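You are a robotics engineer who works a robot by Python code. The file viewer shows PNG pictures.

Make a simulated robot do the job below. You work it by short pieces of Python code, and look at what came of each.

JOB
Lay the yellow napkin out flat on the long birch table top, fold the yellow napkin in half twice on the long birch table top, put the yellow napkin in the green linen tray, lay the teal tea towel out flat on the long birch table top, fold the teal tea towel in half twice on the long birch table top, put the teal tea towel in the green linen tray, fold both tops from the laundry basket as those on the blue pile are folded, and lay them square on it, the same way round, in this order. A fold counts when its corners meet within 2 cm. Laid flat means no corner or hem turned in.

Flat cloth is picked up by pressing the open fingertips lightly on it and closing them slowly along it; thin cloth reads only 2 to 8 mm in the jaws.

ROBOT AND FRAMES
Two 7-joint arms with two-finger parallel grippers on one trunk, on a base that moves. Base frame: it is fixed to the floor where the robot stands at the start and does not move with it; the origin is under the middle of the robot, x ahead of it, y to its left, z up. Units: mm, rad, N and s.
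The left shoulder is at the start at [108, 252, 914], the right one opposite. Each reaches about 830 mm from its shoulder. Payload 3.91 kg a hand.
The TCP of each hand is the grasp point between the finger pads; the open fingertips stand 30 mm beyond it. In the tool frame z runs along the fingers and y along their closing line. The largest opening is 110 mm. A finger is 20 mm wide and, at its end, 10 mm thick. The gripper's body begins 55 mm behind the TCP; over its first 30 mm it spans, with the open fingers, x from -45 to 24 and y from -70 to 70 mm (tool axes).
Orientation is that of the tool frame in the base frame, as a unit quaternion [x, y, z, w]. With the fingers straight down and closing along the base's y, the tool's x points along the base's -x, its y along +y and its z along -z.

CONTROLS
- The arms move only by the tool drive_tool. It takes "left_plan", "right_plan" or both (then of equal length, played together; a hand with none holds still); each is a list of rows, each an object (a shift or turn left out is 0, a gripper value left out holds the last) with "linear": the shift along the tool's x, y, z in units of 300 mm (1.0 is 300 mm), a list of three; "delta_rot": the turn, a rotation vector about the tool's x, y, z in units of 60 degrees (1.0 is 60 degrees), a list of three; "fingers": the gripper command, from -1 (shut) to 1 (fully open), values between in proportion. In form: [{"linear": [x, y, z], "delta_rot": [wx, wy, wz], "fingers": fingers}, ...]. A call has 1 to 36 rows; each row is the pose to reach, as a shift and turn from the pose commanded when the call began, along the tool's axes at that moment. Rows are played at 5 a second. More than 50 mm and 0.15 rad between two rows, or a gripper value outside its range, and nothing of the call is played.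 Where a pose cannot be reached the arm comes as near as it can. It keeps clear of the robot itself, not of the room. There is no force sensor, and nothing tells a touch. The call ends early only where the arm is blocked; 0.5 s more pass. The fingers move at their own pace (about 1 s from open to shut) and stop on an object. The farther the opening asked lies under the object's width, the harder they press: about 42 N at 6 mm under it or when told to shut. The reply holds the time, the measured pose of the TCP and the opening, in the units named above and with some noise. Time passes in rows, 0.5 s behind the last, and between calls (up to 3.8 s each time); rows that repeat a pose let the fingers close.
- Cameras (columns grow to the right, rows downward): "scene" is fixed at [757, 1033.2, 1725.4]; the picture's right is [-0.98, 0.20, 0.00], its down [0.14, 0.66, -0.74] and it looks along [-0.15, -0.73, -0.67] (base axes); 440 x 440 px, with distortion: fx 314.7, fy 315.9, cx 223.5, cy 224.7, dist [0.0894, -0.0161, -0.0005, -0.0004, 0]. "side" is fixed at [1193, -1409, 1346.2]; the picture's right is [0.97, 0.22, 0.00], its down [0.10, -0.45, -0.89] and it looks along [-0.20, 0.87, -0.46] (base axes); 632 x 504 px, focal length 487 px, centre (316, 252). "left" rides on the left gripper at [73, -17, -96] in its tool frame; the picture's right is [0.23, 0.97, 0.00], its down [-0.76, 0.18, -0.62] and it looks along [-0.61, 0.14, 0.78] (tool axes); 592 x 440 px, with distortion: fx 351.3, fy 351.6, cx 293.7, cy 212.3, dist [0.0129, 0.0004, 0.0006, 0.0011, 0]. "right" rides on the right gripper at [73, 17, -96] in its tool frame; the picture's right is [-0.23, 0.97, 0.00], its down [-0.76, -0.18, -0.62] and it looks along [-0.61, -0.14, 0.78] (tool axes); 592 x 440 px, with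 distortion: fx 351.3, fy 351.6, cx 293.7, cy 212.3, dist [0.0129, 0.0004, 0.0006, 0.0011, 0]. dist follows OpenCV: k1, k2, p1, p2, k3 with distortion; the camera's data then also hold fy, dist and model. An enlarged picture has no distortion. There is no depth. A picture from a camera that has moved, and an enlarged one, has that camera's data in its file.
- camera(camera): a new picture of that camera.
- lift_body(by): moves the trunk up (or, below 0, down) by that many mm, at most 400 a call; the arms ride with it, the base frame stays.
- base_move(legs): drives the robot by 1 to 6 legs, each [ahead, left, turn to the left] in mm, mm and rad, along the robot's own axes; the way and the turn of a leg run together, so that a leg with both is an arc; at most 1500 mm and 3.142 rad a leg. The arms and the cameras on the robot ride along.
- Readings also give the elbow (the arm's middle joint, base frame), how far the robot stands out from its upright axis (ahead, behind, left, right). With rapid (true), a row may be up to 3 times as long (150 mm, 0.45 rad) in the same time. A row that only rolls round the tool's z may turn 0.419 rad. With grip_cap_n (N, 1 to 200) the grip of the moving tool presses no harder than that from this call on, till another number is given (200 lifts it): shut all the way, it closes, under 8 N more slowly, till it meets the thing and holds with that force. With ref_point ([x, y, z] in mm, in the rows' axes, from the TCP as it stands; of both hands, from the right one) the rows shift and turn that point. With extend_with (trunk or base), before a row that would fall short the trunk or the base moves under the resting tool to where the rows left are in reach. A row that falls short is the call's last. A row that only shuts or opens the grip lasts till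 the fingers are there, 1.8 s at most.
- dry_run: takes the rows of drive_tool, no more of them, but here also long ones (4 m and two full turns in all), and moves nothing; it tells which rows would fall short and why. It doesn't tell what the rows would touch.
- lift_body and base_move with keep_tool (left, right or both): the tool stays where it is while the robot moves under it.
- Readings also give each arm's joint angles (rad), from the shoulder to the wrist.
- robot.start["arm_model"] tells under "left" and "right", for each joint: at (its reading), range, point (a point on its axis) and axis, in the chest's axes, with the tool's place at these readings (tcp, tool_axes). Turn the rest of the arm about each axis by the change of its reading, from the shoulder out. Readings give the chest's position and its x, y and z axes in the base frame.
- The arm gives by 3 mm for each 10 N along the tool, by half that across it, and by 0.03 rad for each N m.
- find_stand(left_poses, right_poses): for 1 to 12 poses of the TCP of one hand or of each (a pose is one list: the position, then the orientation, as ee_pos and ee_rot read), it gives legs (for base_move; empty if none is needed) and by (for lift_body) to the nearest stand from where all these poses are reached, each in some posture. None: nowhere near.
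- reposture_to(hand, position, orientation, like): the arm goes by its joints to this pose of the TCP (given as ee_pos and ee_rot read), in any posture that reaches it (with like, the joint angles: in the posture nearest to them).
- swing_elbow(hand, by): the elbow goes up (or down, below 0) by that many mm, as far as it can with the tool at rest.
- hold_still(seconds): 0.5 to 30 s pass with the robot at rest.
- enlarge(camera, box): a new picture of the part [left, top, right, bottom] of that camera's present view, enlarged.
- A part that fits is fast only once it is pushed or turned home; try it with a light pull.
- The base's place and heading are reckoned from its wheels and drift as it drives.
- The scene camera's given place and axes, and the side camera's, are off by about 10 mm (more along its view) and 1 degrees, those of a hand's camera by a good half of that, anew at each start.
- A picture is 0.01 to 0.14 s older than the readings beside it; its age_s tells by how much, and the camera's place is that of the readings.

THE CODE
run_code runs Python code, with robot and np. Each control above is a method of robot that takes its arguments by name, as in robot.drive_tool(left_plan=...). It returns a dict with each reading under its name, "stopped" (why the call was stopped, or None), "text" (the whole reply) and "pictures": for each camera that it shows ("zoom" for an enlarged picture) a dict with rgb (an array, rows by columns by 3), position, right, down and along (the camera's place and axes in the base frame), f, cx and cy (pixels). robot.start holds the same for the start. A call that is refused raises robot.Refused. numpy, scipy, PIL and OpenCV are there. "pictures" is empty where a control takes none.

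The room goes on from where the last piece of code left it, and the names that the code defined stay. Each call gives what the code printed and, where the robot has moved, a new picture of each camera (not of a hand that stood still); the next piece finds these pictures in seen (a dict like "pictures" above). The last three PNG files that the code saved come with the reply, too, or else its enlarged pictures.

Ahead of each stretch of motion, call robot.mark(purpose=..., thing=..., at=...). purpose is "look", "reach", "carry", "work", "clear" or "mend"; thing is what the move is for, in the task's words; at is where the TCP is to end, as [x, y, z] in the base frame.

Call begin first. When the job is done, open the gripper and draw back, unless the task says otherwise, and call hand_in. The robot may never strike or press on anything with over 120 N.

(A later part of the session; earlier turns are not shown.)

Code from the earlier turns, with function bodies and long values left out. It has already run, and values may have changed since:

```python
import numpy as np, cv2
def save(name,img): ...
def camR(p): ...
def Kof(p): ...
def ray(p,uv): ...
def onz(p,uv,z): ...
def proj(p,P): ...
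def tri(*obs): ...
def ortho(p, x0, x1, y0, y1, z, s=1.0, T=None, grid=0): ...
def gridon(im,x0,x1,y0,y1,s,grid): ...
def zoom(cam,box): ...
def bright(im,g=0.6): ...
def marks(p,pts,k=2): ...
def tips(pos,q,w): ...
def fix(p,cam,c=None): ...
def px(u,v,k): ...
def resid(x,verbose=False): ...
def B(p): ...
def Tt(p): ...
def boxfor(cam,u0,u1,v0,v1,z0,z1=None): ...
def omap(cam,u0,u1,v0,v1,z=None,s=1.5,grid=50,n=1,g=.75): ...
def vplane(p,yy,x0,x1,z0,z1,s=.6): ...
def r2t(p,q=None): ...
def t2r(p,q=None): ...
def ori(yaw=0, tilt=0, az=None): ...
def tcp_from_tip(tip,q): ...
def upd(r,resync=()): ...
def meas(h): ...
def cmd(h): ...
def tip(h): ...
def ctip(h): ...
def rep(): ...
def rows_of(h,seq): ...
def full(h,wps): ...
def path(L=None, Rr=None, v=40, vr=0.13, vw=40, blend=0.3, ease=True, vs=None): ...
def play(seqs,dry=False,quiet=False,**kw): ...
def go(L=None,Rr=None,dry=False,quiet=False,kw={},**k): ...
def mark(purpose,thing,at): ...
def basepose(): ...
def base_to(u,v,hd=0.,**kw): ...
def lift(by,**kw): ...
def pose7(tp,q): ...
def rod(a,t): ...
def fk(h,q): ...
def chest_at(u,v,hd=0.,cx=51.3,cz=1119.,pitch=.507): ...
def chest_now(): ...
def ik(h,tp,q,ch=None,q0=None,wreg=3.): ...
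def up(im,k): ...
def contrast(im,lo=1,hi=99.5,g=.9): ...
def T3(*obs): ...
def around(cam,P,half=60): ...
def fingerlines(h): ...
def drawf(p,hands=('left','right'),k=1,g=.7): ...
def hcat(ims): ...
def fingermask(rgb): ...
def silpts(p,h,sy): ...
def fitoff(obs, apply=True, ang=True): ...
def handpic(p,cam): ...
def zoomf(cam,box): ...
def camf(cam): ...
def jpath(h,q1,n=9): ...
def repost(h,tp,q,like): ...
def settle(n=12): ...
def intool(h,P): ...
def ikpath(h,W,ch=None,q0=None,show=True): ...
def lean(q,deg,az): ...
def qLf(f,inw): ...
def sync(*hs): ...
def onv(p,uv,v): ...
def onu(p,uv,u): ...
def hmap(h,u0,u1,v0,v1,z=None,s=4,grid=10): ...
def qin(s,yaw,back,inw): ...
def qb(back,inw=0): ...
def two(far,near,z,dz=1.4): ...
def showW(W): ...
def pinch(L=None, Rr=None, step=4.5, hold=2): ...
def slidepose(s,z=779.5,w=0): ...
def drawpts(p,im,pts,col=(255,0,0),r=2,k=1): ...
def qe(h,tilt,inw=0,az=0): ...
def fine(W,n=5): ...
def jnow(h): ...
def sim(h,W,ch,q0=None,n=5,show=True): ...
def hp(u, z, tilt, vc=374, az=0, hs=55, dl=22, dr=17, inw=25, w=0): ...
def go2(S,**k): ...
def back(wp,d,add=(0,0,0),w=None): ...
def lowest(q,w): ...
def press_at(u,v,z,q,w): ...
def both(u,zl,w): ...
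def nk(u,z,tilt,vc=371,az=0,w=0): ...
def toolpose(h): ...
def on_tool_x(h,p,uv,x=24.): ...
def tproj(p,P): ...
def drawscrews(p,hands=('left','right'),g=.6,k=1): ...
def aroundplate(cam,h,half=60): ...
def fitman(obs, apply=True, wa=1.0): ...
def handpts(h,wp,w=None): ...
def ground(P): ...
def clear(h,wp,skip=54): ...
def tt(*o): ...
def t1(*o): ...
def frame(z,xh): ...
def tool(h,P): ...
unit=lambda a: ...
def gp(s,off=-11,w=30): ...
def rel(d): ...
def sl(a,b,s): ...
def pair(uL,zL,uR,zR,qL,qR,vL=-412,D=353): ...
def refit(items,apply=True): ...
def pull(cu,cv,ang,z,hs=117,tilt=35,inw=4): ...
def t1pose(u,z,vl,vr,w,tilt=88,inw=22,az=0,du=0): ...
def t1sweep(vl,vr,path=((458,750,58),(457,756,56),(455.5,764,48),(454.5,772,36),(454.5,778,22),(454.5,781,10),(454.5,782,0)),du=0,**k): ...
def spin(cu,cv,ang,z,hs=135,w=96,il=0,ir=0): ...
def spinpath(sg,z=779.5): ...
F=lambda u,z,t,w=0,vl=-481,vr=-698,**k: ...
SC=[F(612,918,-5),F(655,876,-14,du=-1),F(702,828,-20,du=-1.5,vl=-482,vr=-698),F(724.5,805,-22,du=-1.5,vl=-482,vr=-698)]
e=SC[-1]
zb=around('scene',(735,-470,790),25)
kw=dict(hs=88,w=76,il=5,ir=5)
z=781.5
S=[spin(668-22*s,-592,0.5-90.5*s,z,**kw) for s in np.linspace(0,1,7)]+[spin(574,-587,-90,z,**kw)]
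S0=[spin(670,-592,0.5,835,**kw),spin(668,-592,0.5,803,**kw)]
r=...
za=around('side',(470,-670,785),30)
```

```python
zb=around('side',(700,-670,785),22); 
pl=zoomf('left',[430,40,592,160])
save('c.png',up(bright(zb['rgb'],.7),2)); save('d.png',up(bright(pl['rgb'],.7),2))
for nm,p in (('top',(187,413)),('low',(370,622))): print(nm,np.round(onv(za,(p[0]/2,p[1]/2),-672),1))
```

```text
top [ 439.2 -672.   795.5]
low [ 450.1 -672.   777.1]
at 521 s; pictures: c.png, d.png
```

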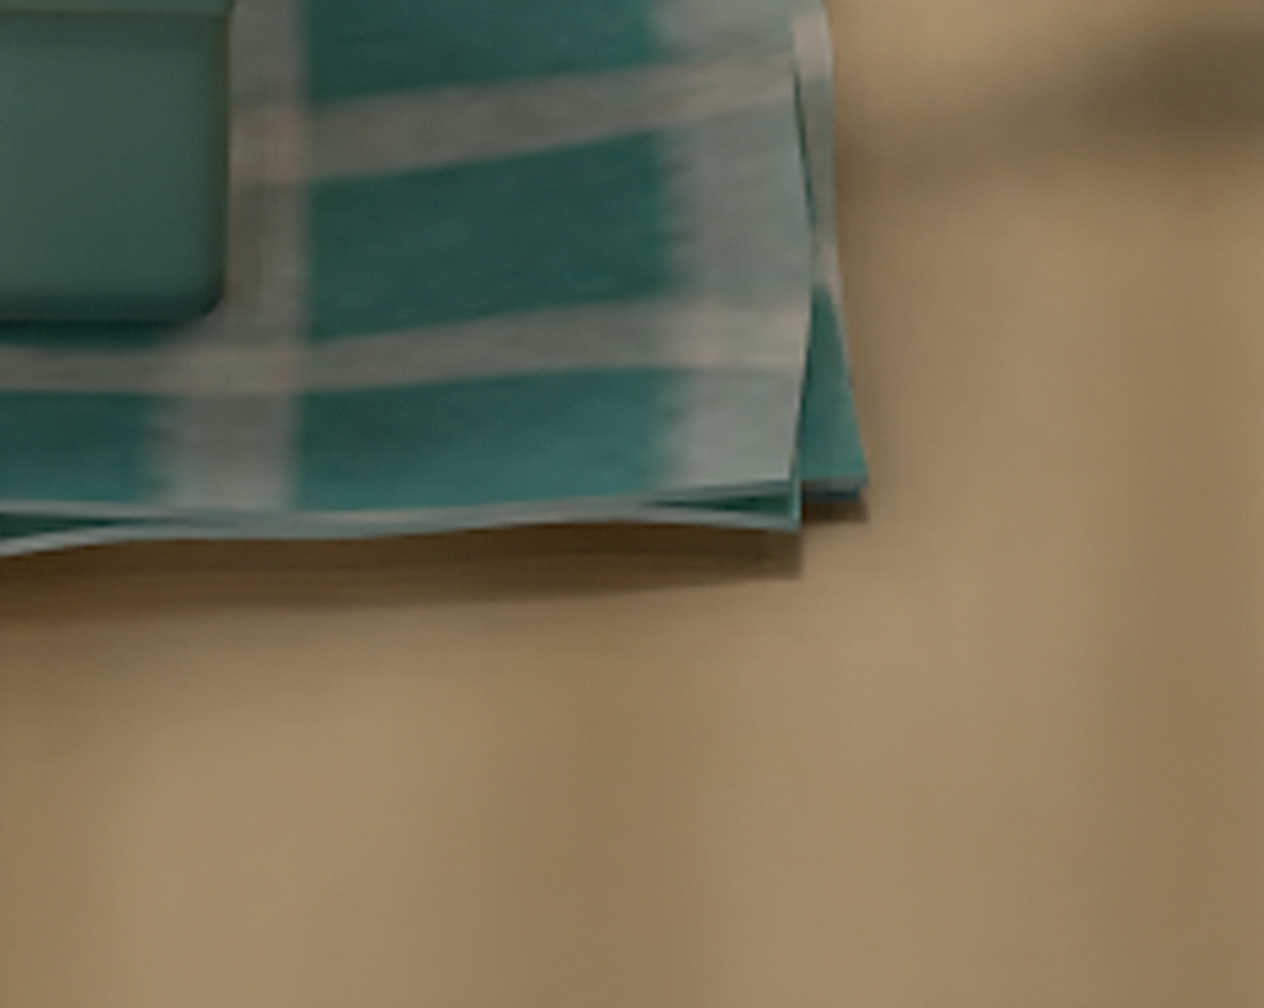

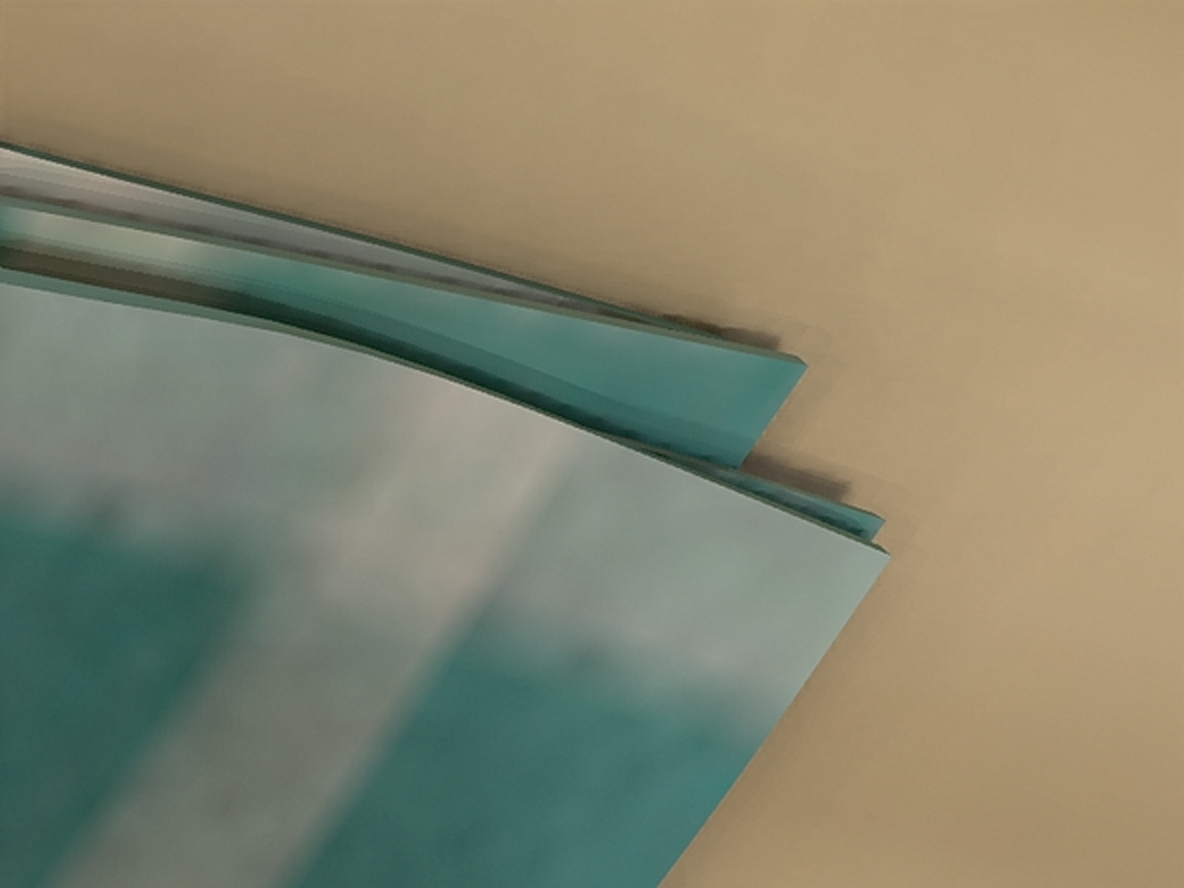

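```python
r=go2([spin(563,-587,-90,z,**kw)],v=8,quiet=True)
mark('reach','teal tea towel',(405,-519,783))
S2=[spin(563,-587,-90,808,**kw),spin(585,-586,-50,845,hs=88,w=70,il=8,ir=8),t1pose(600,850,-510,-660,64,tilt=22,inw=14)]
r=go2(S2,dry=True)
if 'every row' in r['text']:
    r=go2(S2,quiet=True)
    r=base_to(88,-583,0.0)
    S=[t1pose(462,840,-512,-654,64,tilt=45,inw=17),t1pose(408,808,-512,-653,64,tilt=70,inw=21),t1pose(402,783,-510,-654,64)]
    r=go2(S,dry=True)
    if 'every row' in r['text']:
        r=go2(S)
        za=aroundplate('side','right',70); zb=aroundplate('scene','left',30)
        save('c.png',hcat([bright(za['rgb'],.7),bright(zb['rgb'],.7)]))
        save('d.png',omap('scene',400,740,-720,-440,s=2.4,z=786))
```

```text
dry 15 rows: every row is in reach
base (array([  86.53236879, -576.76472557]), np.float64(-0.0011724759556844822)) None
dry 10 rows: every row is in reach
l tip [ 401.4 -509.4  783.3] err [-0.6  0.5  0.2] 0.006 w 64.7 j [ 0.96  0.52 -2.18  1.85 -1.24 -1.58  0.47] el [ 291. -184.  951.]
r tip [ 400.4 -654.6  783.9] err [-1.6 -0.6  0.9] 0.003 w 64.5 j [ 0.96  0.53 -2.18  1.86 -1.25 -1.57  0.48] el [ 288. -978.  951.]
at 530 s; pictures: scene, right, left, side, c.png, d.png
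```

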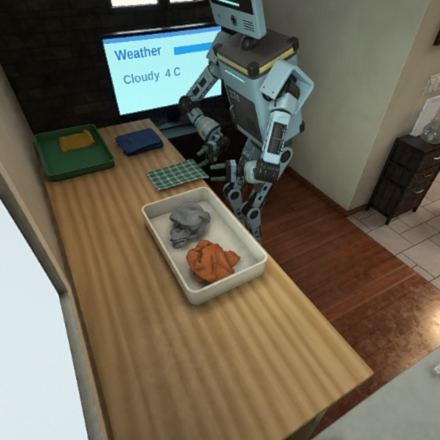

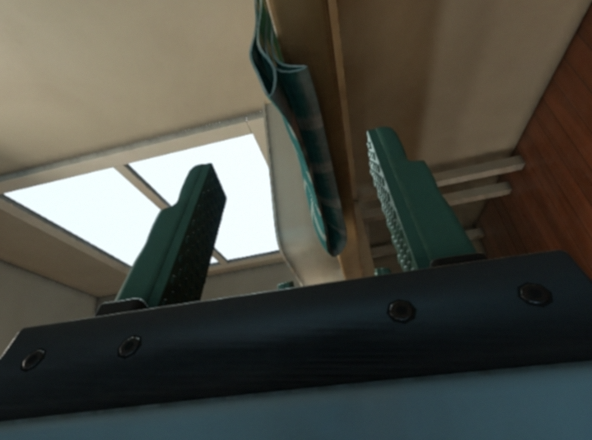

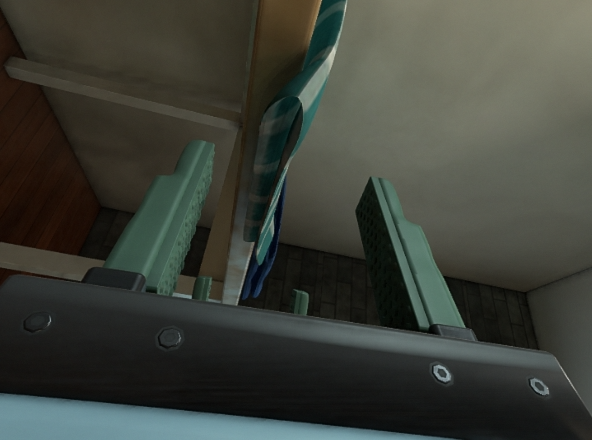

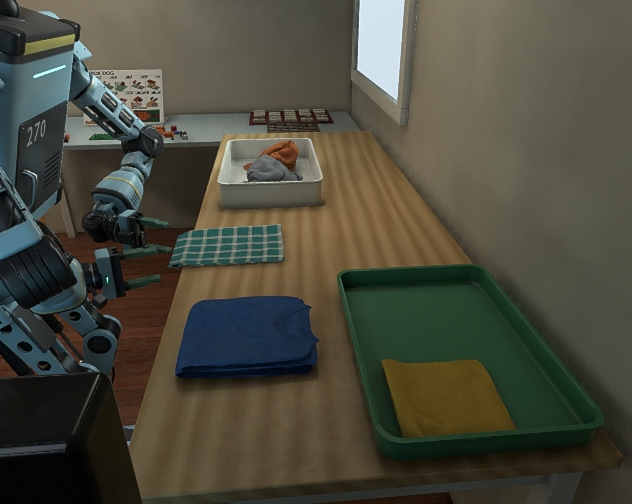

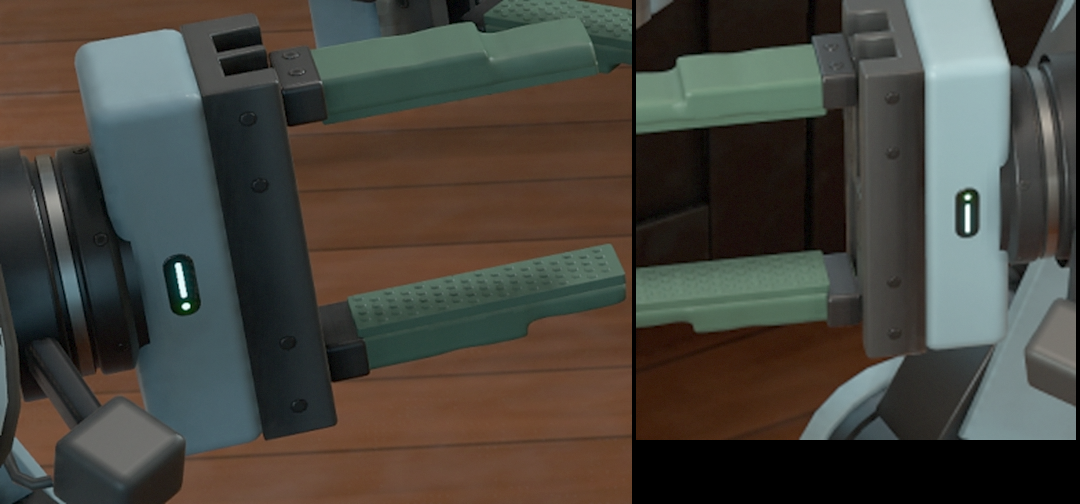

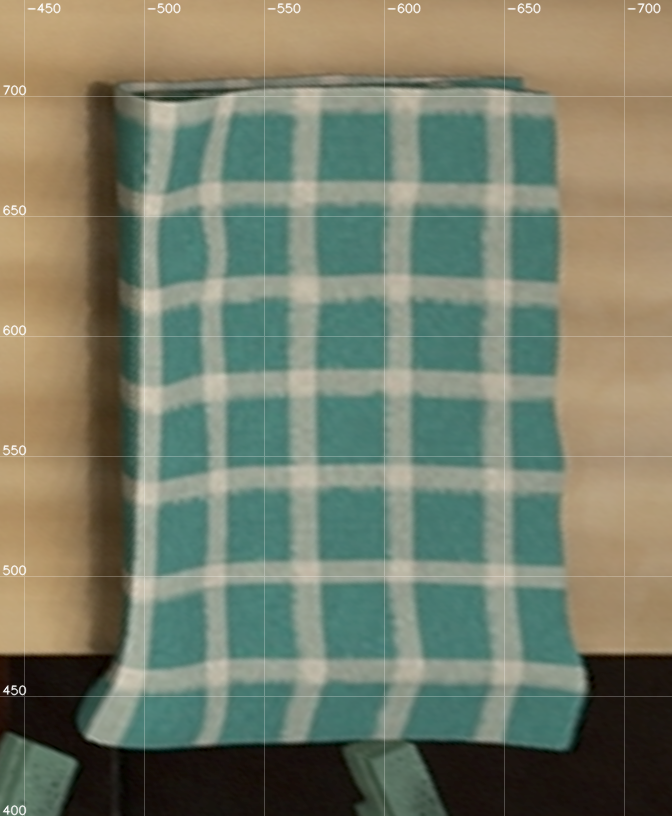

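```python
refit([(za,'right',[(249,119),(260,186),(288,342),(299,406)]),(zb,'left',[(892-636,98),(893-636,153),(894-636,283),(894-636,333)])])
sync('left','right')
mark('reach','teal tea towel',(454,-517,785))
S=[t1pose(432,780,-514,-646,64)]+t1sweep(-517,-642,path=((457,748,64),(456.5,756,60),(455.5,764,52),(454.5,772,42),(454,778,28),(454,781,14),(454,784,0)))
r=go2(S,v=16,vw=10)
za=around('side',(450,-650,782),30); zb=around('scene',(450,-510,782),18)
save('c.png',hcat([bright(za['rgb'],.7),bright(zb['rgb'],.7)]))
```

```text
right [0 1 2 3] [2. 7.]
left [3 2 1 0] [3. 4.]
du,dv,da*400,dz [-0.5 -1.4  1.9 -1.2] res [-0.3 -0.8 -0.  -0.7 -0.   0.4  0.   0.3 -0.1 -0.6 -0.3 -0.5 -0.1  0.
  0.1  0.8  0.6 -1.2]
{'d': array([ -2.55543143, -15.17457383,   0.        ]), 'a': np.float64(0.00805162177892562)} (array([  85.84298711, -578.20155671]), np.float64(0.0035516217789255955))
l tip [ 454.3 -517.   782.8] err [ 0.3 -0.  -1.3] 0.005 w 5.7 j [ 1.02  0.52 -2.1   1.79 -1.18 -1.46  0.53] el [ 309. -187.  964.]
r tip [ 452.2 -640.8  784.9] err [-1.9  1.3  0.6] 0.008 w 4.9 j [ 1.02  0.5  -2.12  1.79 -1.17 -1.48  0.52] el [ 312. -970.  965.]
at 533 s; pictures: scene, right, left, side, c.png
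```

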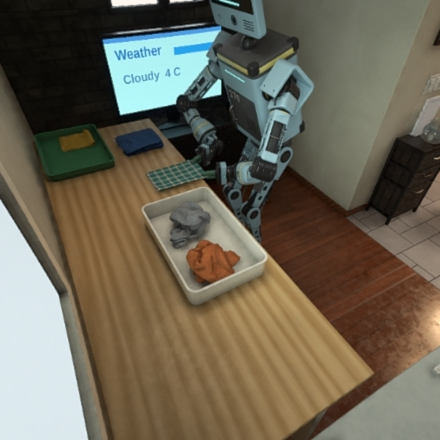

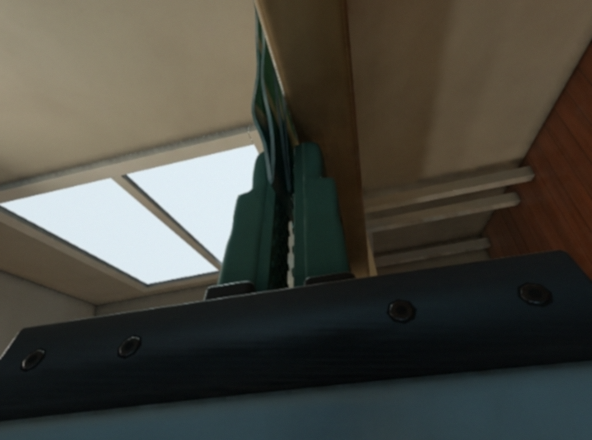

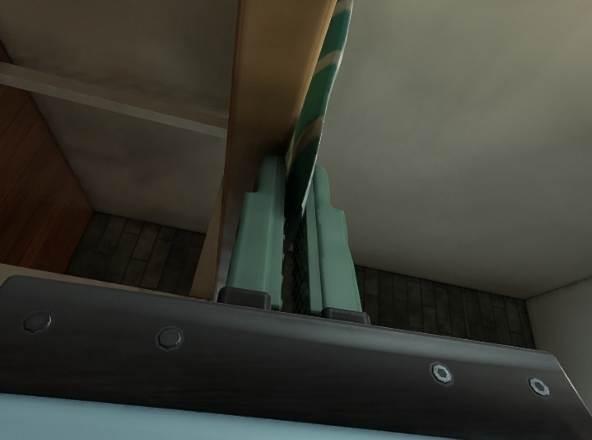

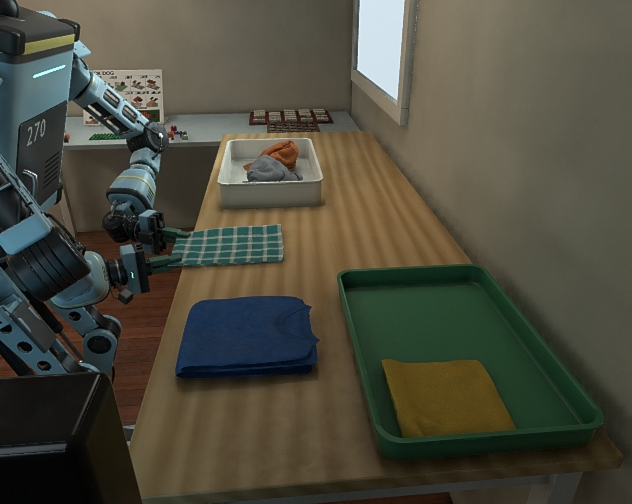

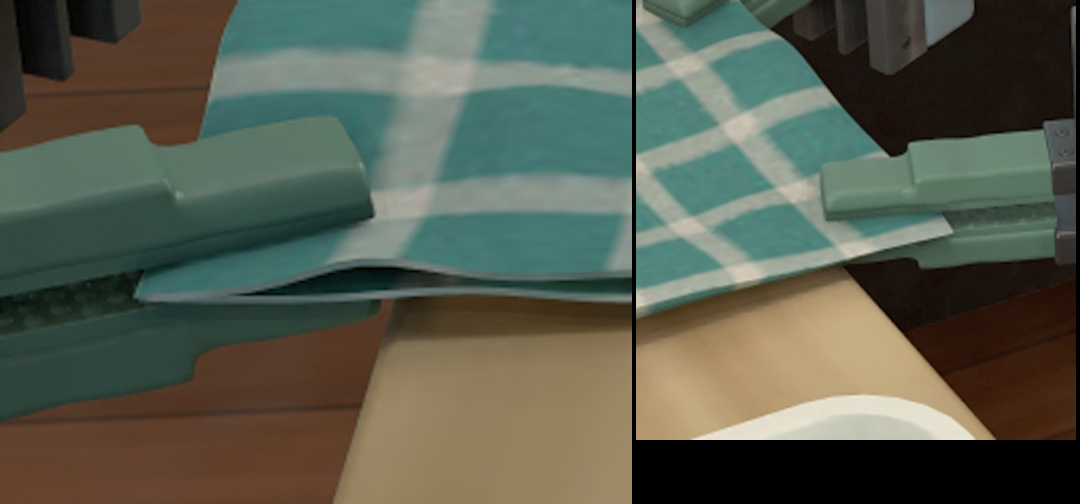

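```python
mark('carry','teal tea towel',(900,-880,1105))
F=lambda u,z,t,w=0,vc=-579.5,**k: t1pose(u,z,vc+62.5,vc-62.5,w,tilt=t,**k)
S=[F(451,802,85),F(487,860,62),F(530,950,44),F(565,1050,38,vc=-590),F(640,1105,38,vc=-620)]
r=go2(S,dry=True,v=32)
if 'every row' in r['text']:
    r=go2(S,v=32)
    save('c.png',up(bright(zoomf('side',[150,80,400,280])['rgb'],.7),2))
```

```text
dry 15 rows: every row is in reach
l tip [ 641.4 -558.2 1102.5] err [ 1.4 -0.5 -2.6] 0.007 w 4.4 j [ 2.01  0.55 -1.54  1.91  1.13 -1.1  -0.22] el [ 422. -179. 1244.]
r tip [ 638.3 -683.  1104.5] err [-1.8 -0.5 -0.5] 0.004 w 5.0 j [ 2.02  0.78 -1.54  2.    1.2  -1.05 -0.35] el [  382. -1043.  1241.]
at 537 s; pictures: scene, right, left, side, c.png
```

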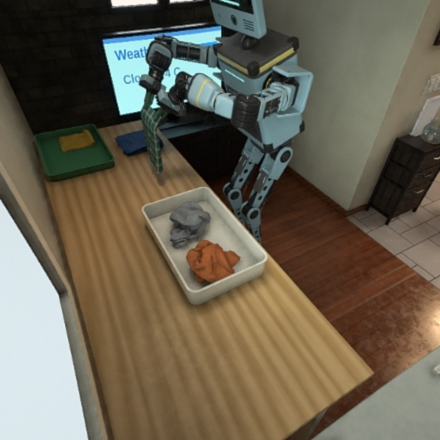

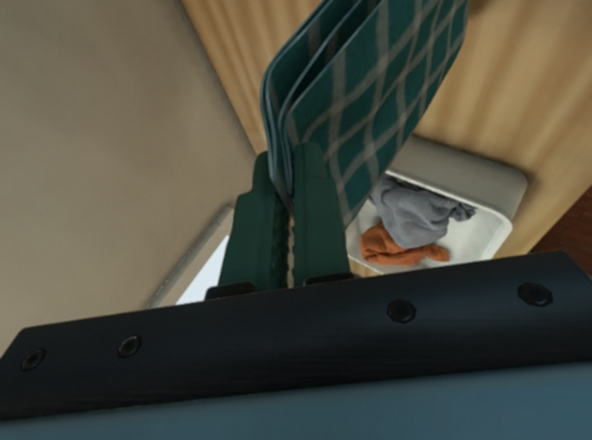

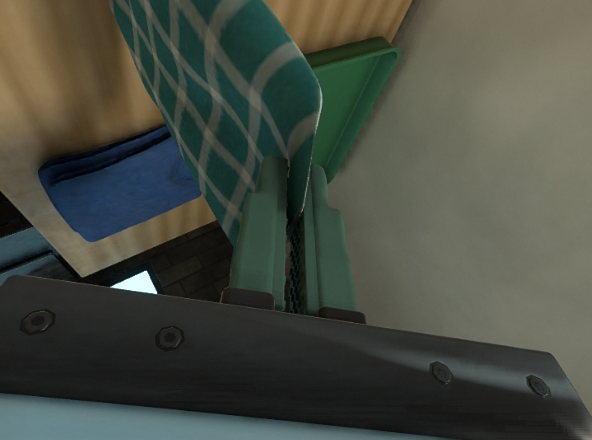

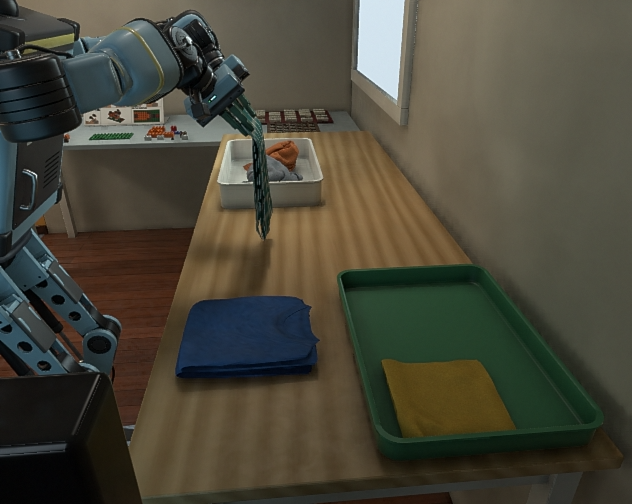

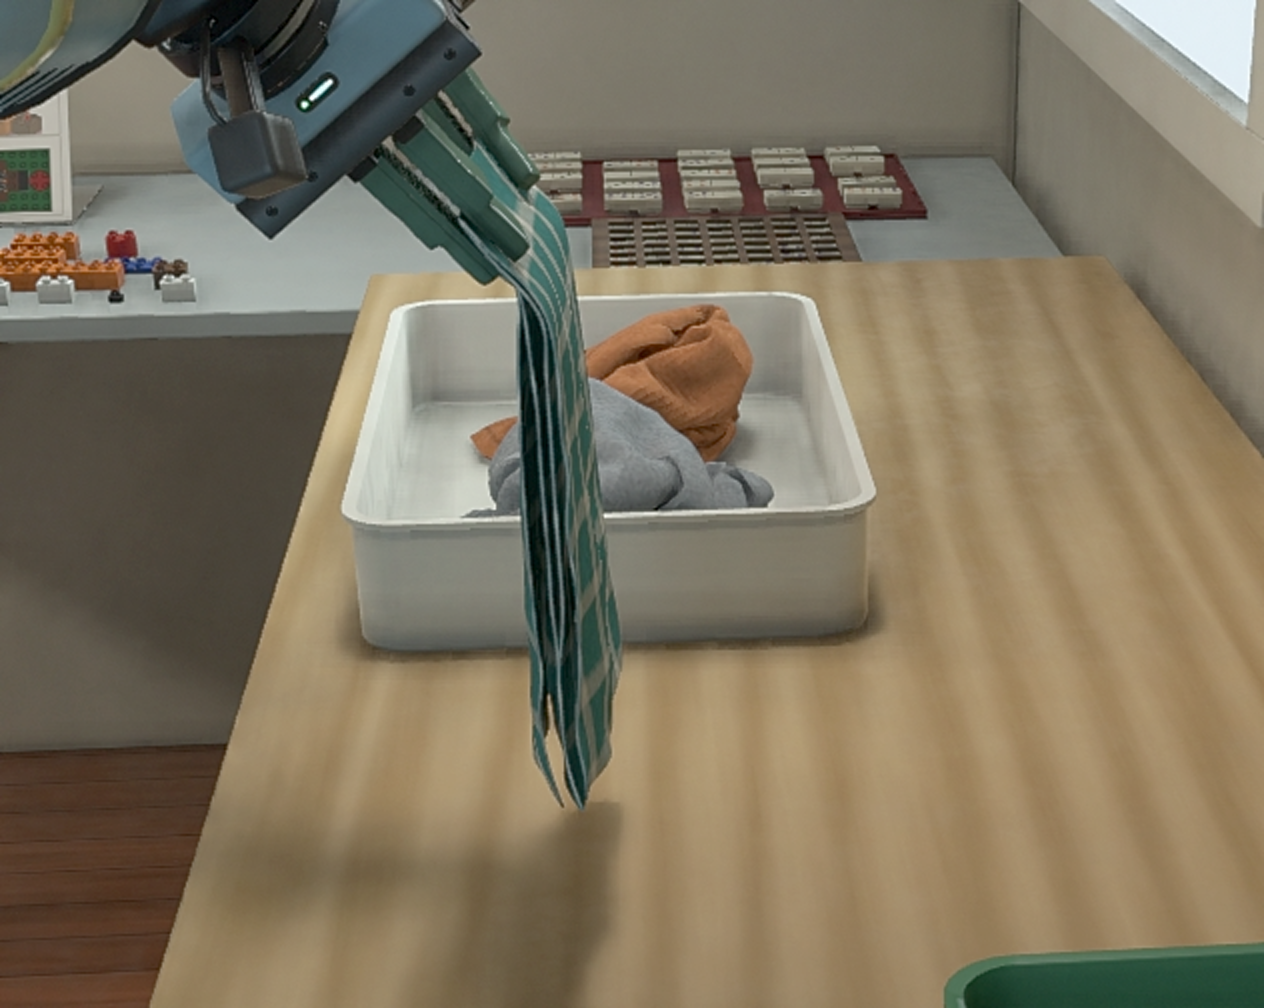

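```python
r=base_to(318,-900,0.0); rep()
za=aroundplate('side','right',80); zb=aroundplate('scene','left',26)
save('c.png',hcat([bright(za['rgb'],.7),bright(zb['rgb'],.7)]))
save('d.png',omap('scene',780,1160,-1280,-770,s=1.8,z=785))
```

```text
base (array([ 320.38072422, -904.08236295]), np.float64(0.0005516217789255928)) None
l tip [ 873.8 -883.6 1104.2] err [0. 0. 0.] 0.000 w 4.4 j [ 2.01  0.55 -1.54  1.9   1.14 -1.1  -0.22] el [ 658. -508. 1244.]
r tip [  870.5 -1009.1  1104.1] err [0. 0. 0.] 0.000 w 5.0 j [ 2.02  0.78 -1.54  2.    1.2  -1.05 -0.35] el [  611. -1370.  1241.]
at 547 s; pictures: scene, right, left, side, c.png, d.png
```

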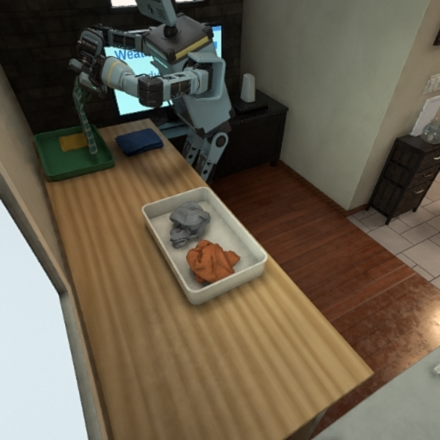

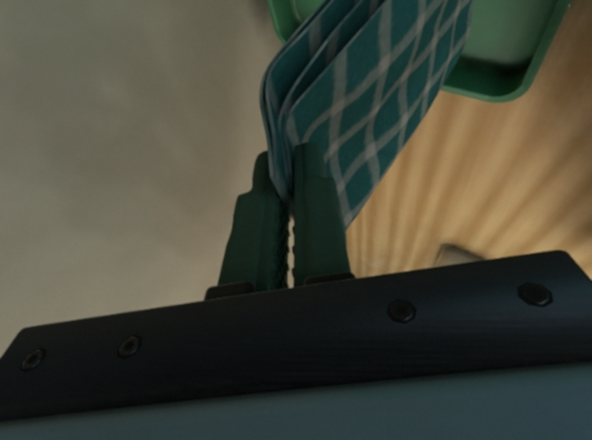

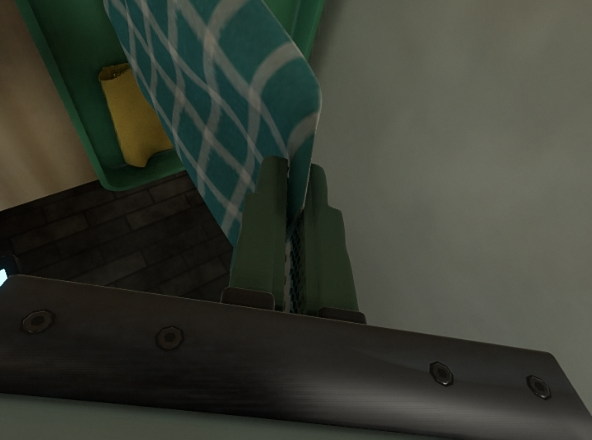

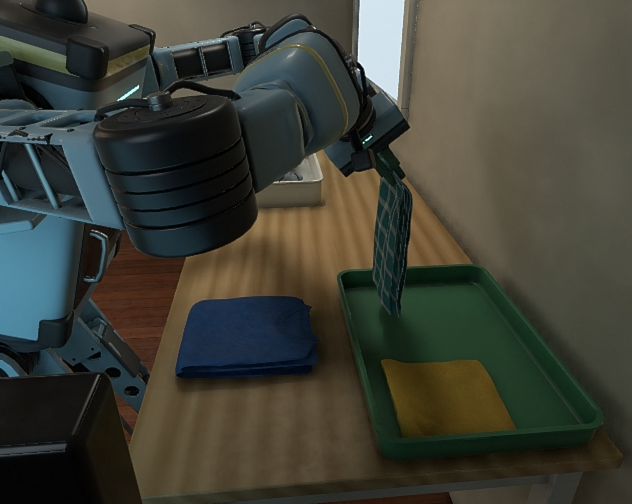

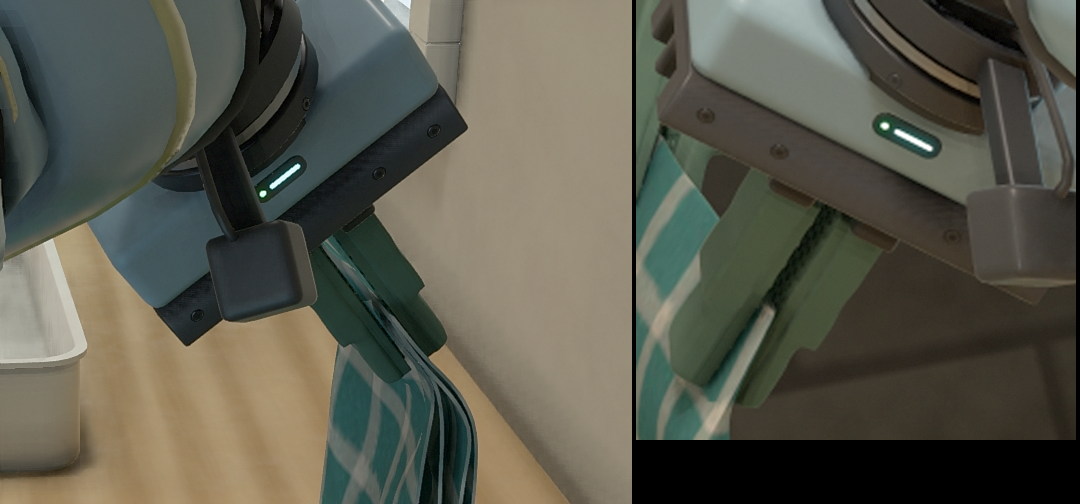

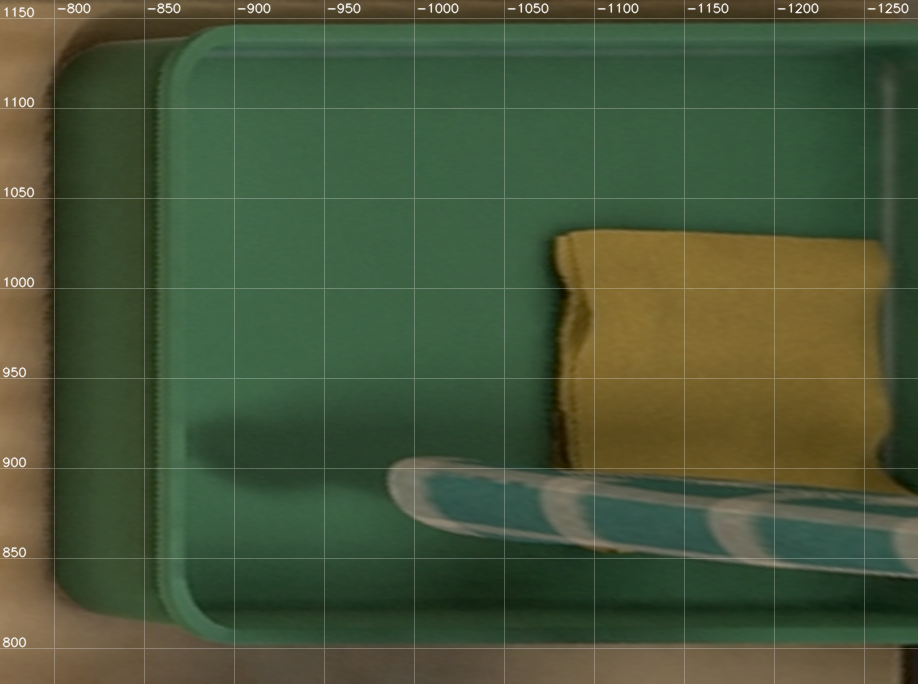

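```python
refit([(za,'right',[(197,316),(379,173),(434,131)]),(zb,'left',[(705-636,115),(779-636,151),(952-636,236)])])
sync('left','right')
F=lambda u,z,t,w=0,vc=-945,**k: t1pose(u,z,vc+62.5,vc-62.5,w,tilt=t,**k)
S1=[F(1000,1095,42),F(1099,1062,46)]
S2=[F(1088,1030,46),F(1000,936,44),F(915,846,36),F(872,806,28)]
for s in S1+S2: print(np.round(s[0][0]),clear('left',s[0]),clear('right',s[1]))
r=go2(S1+S2,dry=True,v=24)
if 'every row' in r['text']:
    mark('carry','teal tea towel',S2[-1][0][0])
    r=go2(S1,v=30)
    save('c.png',up(bright(zoomf('side',[400,100,600,340])['rgb'],.7),2))
```

```text
right [3 1 0] [16. -7.]
left [3 2 1] [-6.  3.]
du,dv,da*400,dz [ 3.4 -1.4  3.6  0.7] res [-0.6  0.4  0.   0.2  0.1 -0.1 -0.5 -0.1 -0.3  0.1  0.5  0.4  1.1  0.7]
{'d': array([ -5.53979317, -20.74273665,   0.        ]), 'a': np.float64(0.0170008933864848)} (array([ 323.76726416, -905.47830537]), np.float64(0.009500893386484799))
[1000. -882. 1095.] (300.5, 301.4, array([ 882., -813., 1127.])) (300.5, 313.7, array([  975., -1026.,  1099.]))
[1099. -882. 1062.] (267.2, 260.1, array([ 979., -813., 1086.])) (267.2, 275.1, array([ 1000., -1062.,  1060.]))
[1088. -882. 1030.] (235.2, 228.1, array([ 968., -813., 1054.])) (235.2, 243.1, array([  989., -1062.,  1028.]))
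[1000. -882.  936.] (141.4, 138.3, array([ 881., -813.,  964.])) (141.4, 152.6, array([  901., -1062.,   938.]))
[ 915. -882.  846.] (52.1, 35.3, array([ 817., -828.,  861.])) (52.1, 35.3, array([  817., -1062.,   861.]))
[ 872. -882.  806.] (13.0, 25.2, array([ 808., -828.,  851.])) (13.0, 18.0, array([  810., -1141.,   844.]))
dry 25 rows: every row is in reach
l tip [1099.6 -882.7 1061.5] err [ 0.6 -0.2 -0.6] 0.004 w 4.4 j [ 1.85  0.15 -1.49  0.83  1.31 -0.74 -0.99] el [ 694. -634. 1196.]
r tip [ 1096.8 -1007.5  1061.8] err [-2.1  0.  -0.1] 0.002 w 5.0 j [ 1.87  0.36 -1.52  0.99  1.39 -0.74 -1.04] el [  688. -1248.  1199.]
at 555 s; pictures: scene, right, left, side, c.png
```

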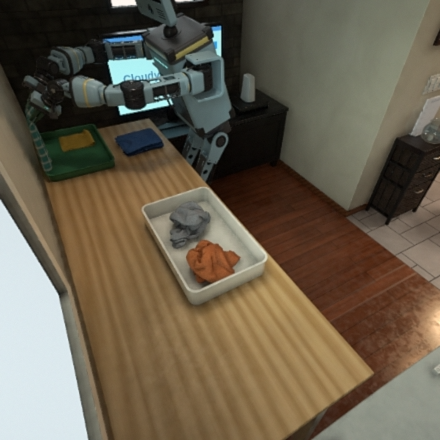

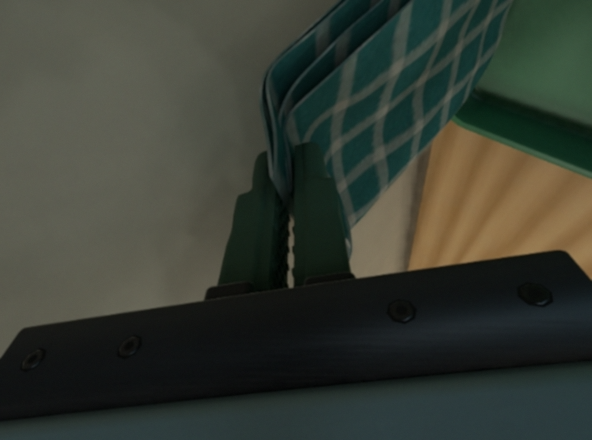

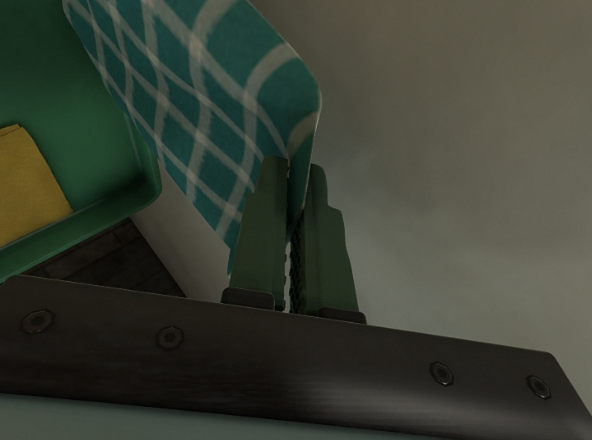

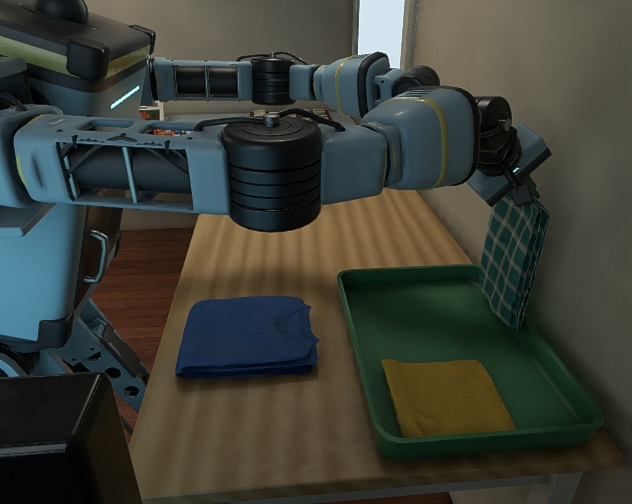

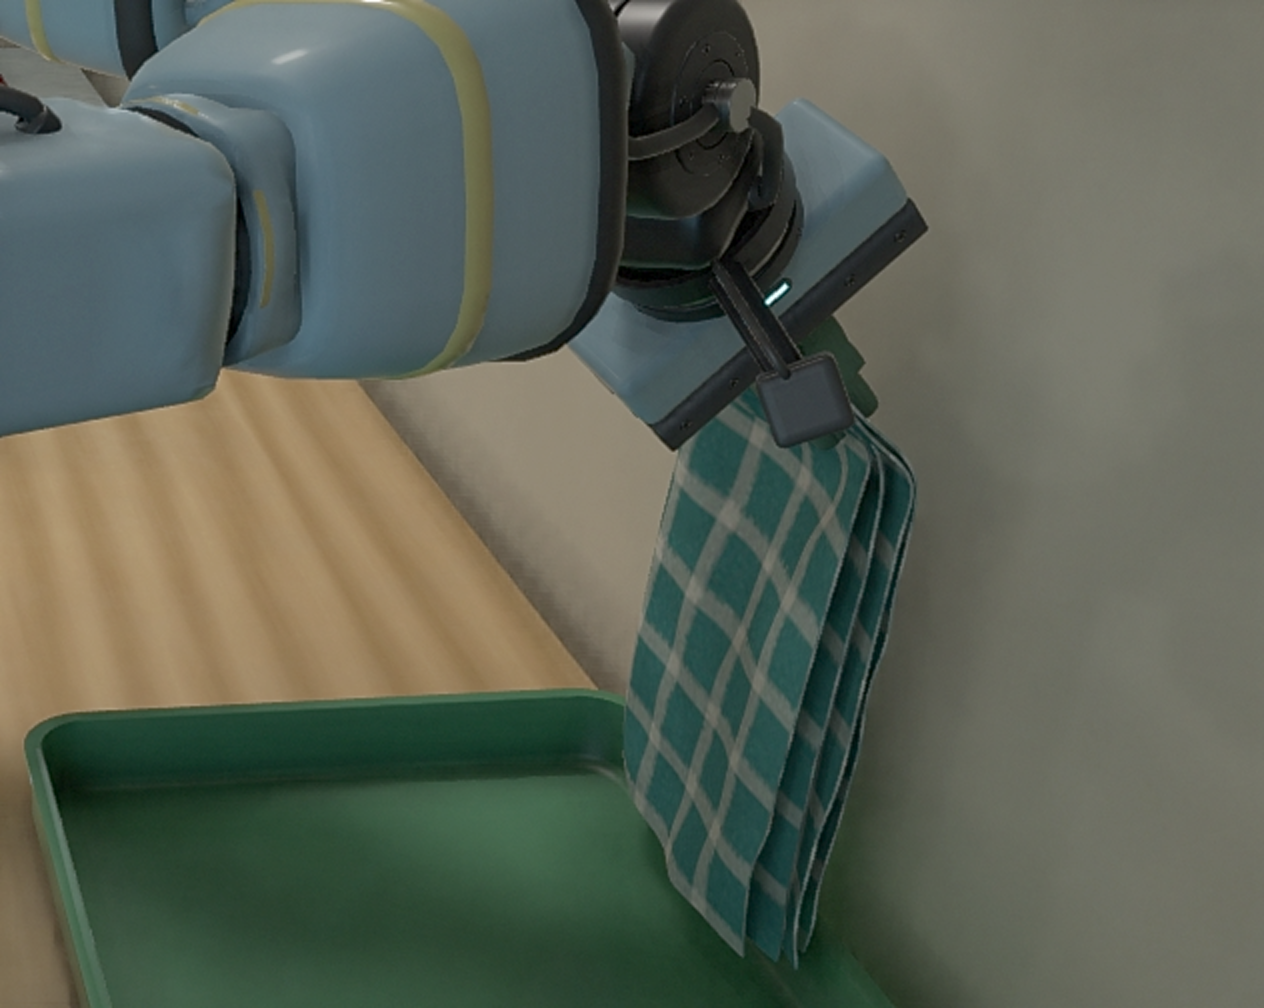

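```python
pz=zoomf('side',[400,100,600,340])
for p in ((743,953),(779,960),(795,967),(810,950),(625,765)): print(p,np.round(onv(pz,(p[0]/2,p[1]/2),-1037 if p[0]>700 else -850)))
ps=around('scene',(1110,-900,830),22); save('c.png',up(bright(ps['rgb'],.7),2))
```

```text
(743, 953) [ 1092. -1037.   828.]
(779, 960) [ 1109. -1037.   824.]
(795, 967) [ 1117. -1037.   819.]
(810, 950) [ 1122. -1037.   828.]
(625, 765) [1119. -850.  808.]
at 556 s; pictures: c.png
```

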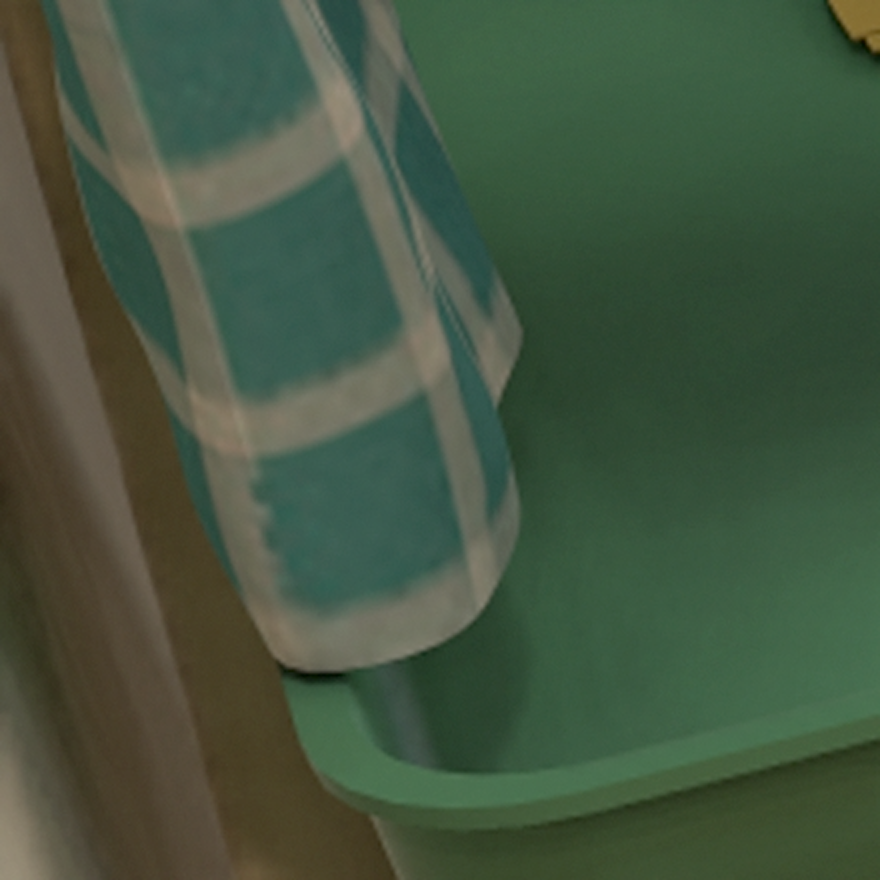

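```python
S2=[F(1086,1058,44),F(1083,1030,44),F(1062,1004,46),F(990,934,48),F(912,850,40),F(869,808,30)]
r=go2(S2,v=18)
save('c.png',up(bright(zoomf('side',[340,240,560,400])['rgb'],.7),2))
save('d.png',up(bright(zoomf('scene',[30,120,130,190])['rgb'],.7),2))
```

```text
l tip [ 869.9 -882.8  806. ] err [ 0.9 -0.3 -2. ] 0.004 w 4.4 j [ 1.48  0.45 -1.69  1.62  0.71 -0.79 -0.2 ] el [ 644. -532. 1077.]
r tip [  870.6 -1008.1   806.7] err [ 1.5 -0.6 -1.4] 0.004 w 4.9 j [ 1.45  0.67 -1.66  1.71  0.76 -0.72 -0.32] el [  616. -1341.  1085.]
at 561 s; pictures: scene, right, left, side, c.png, d.png
```

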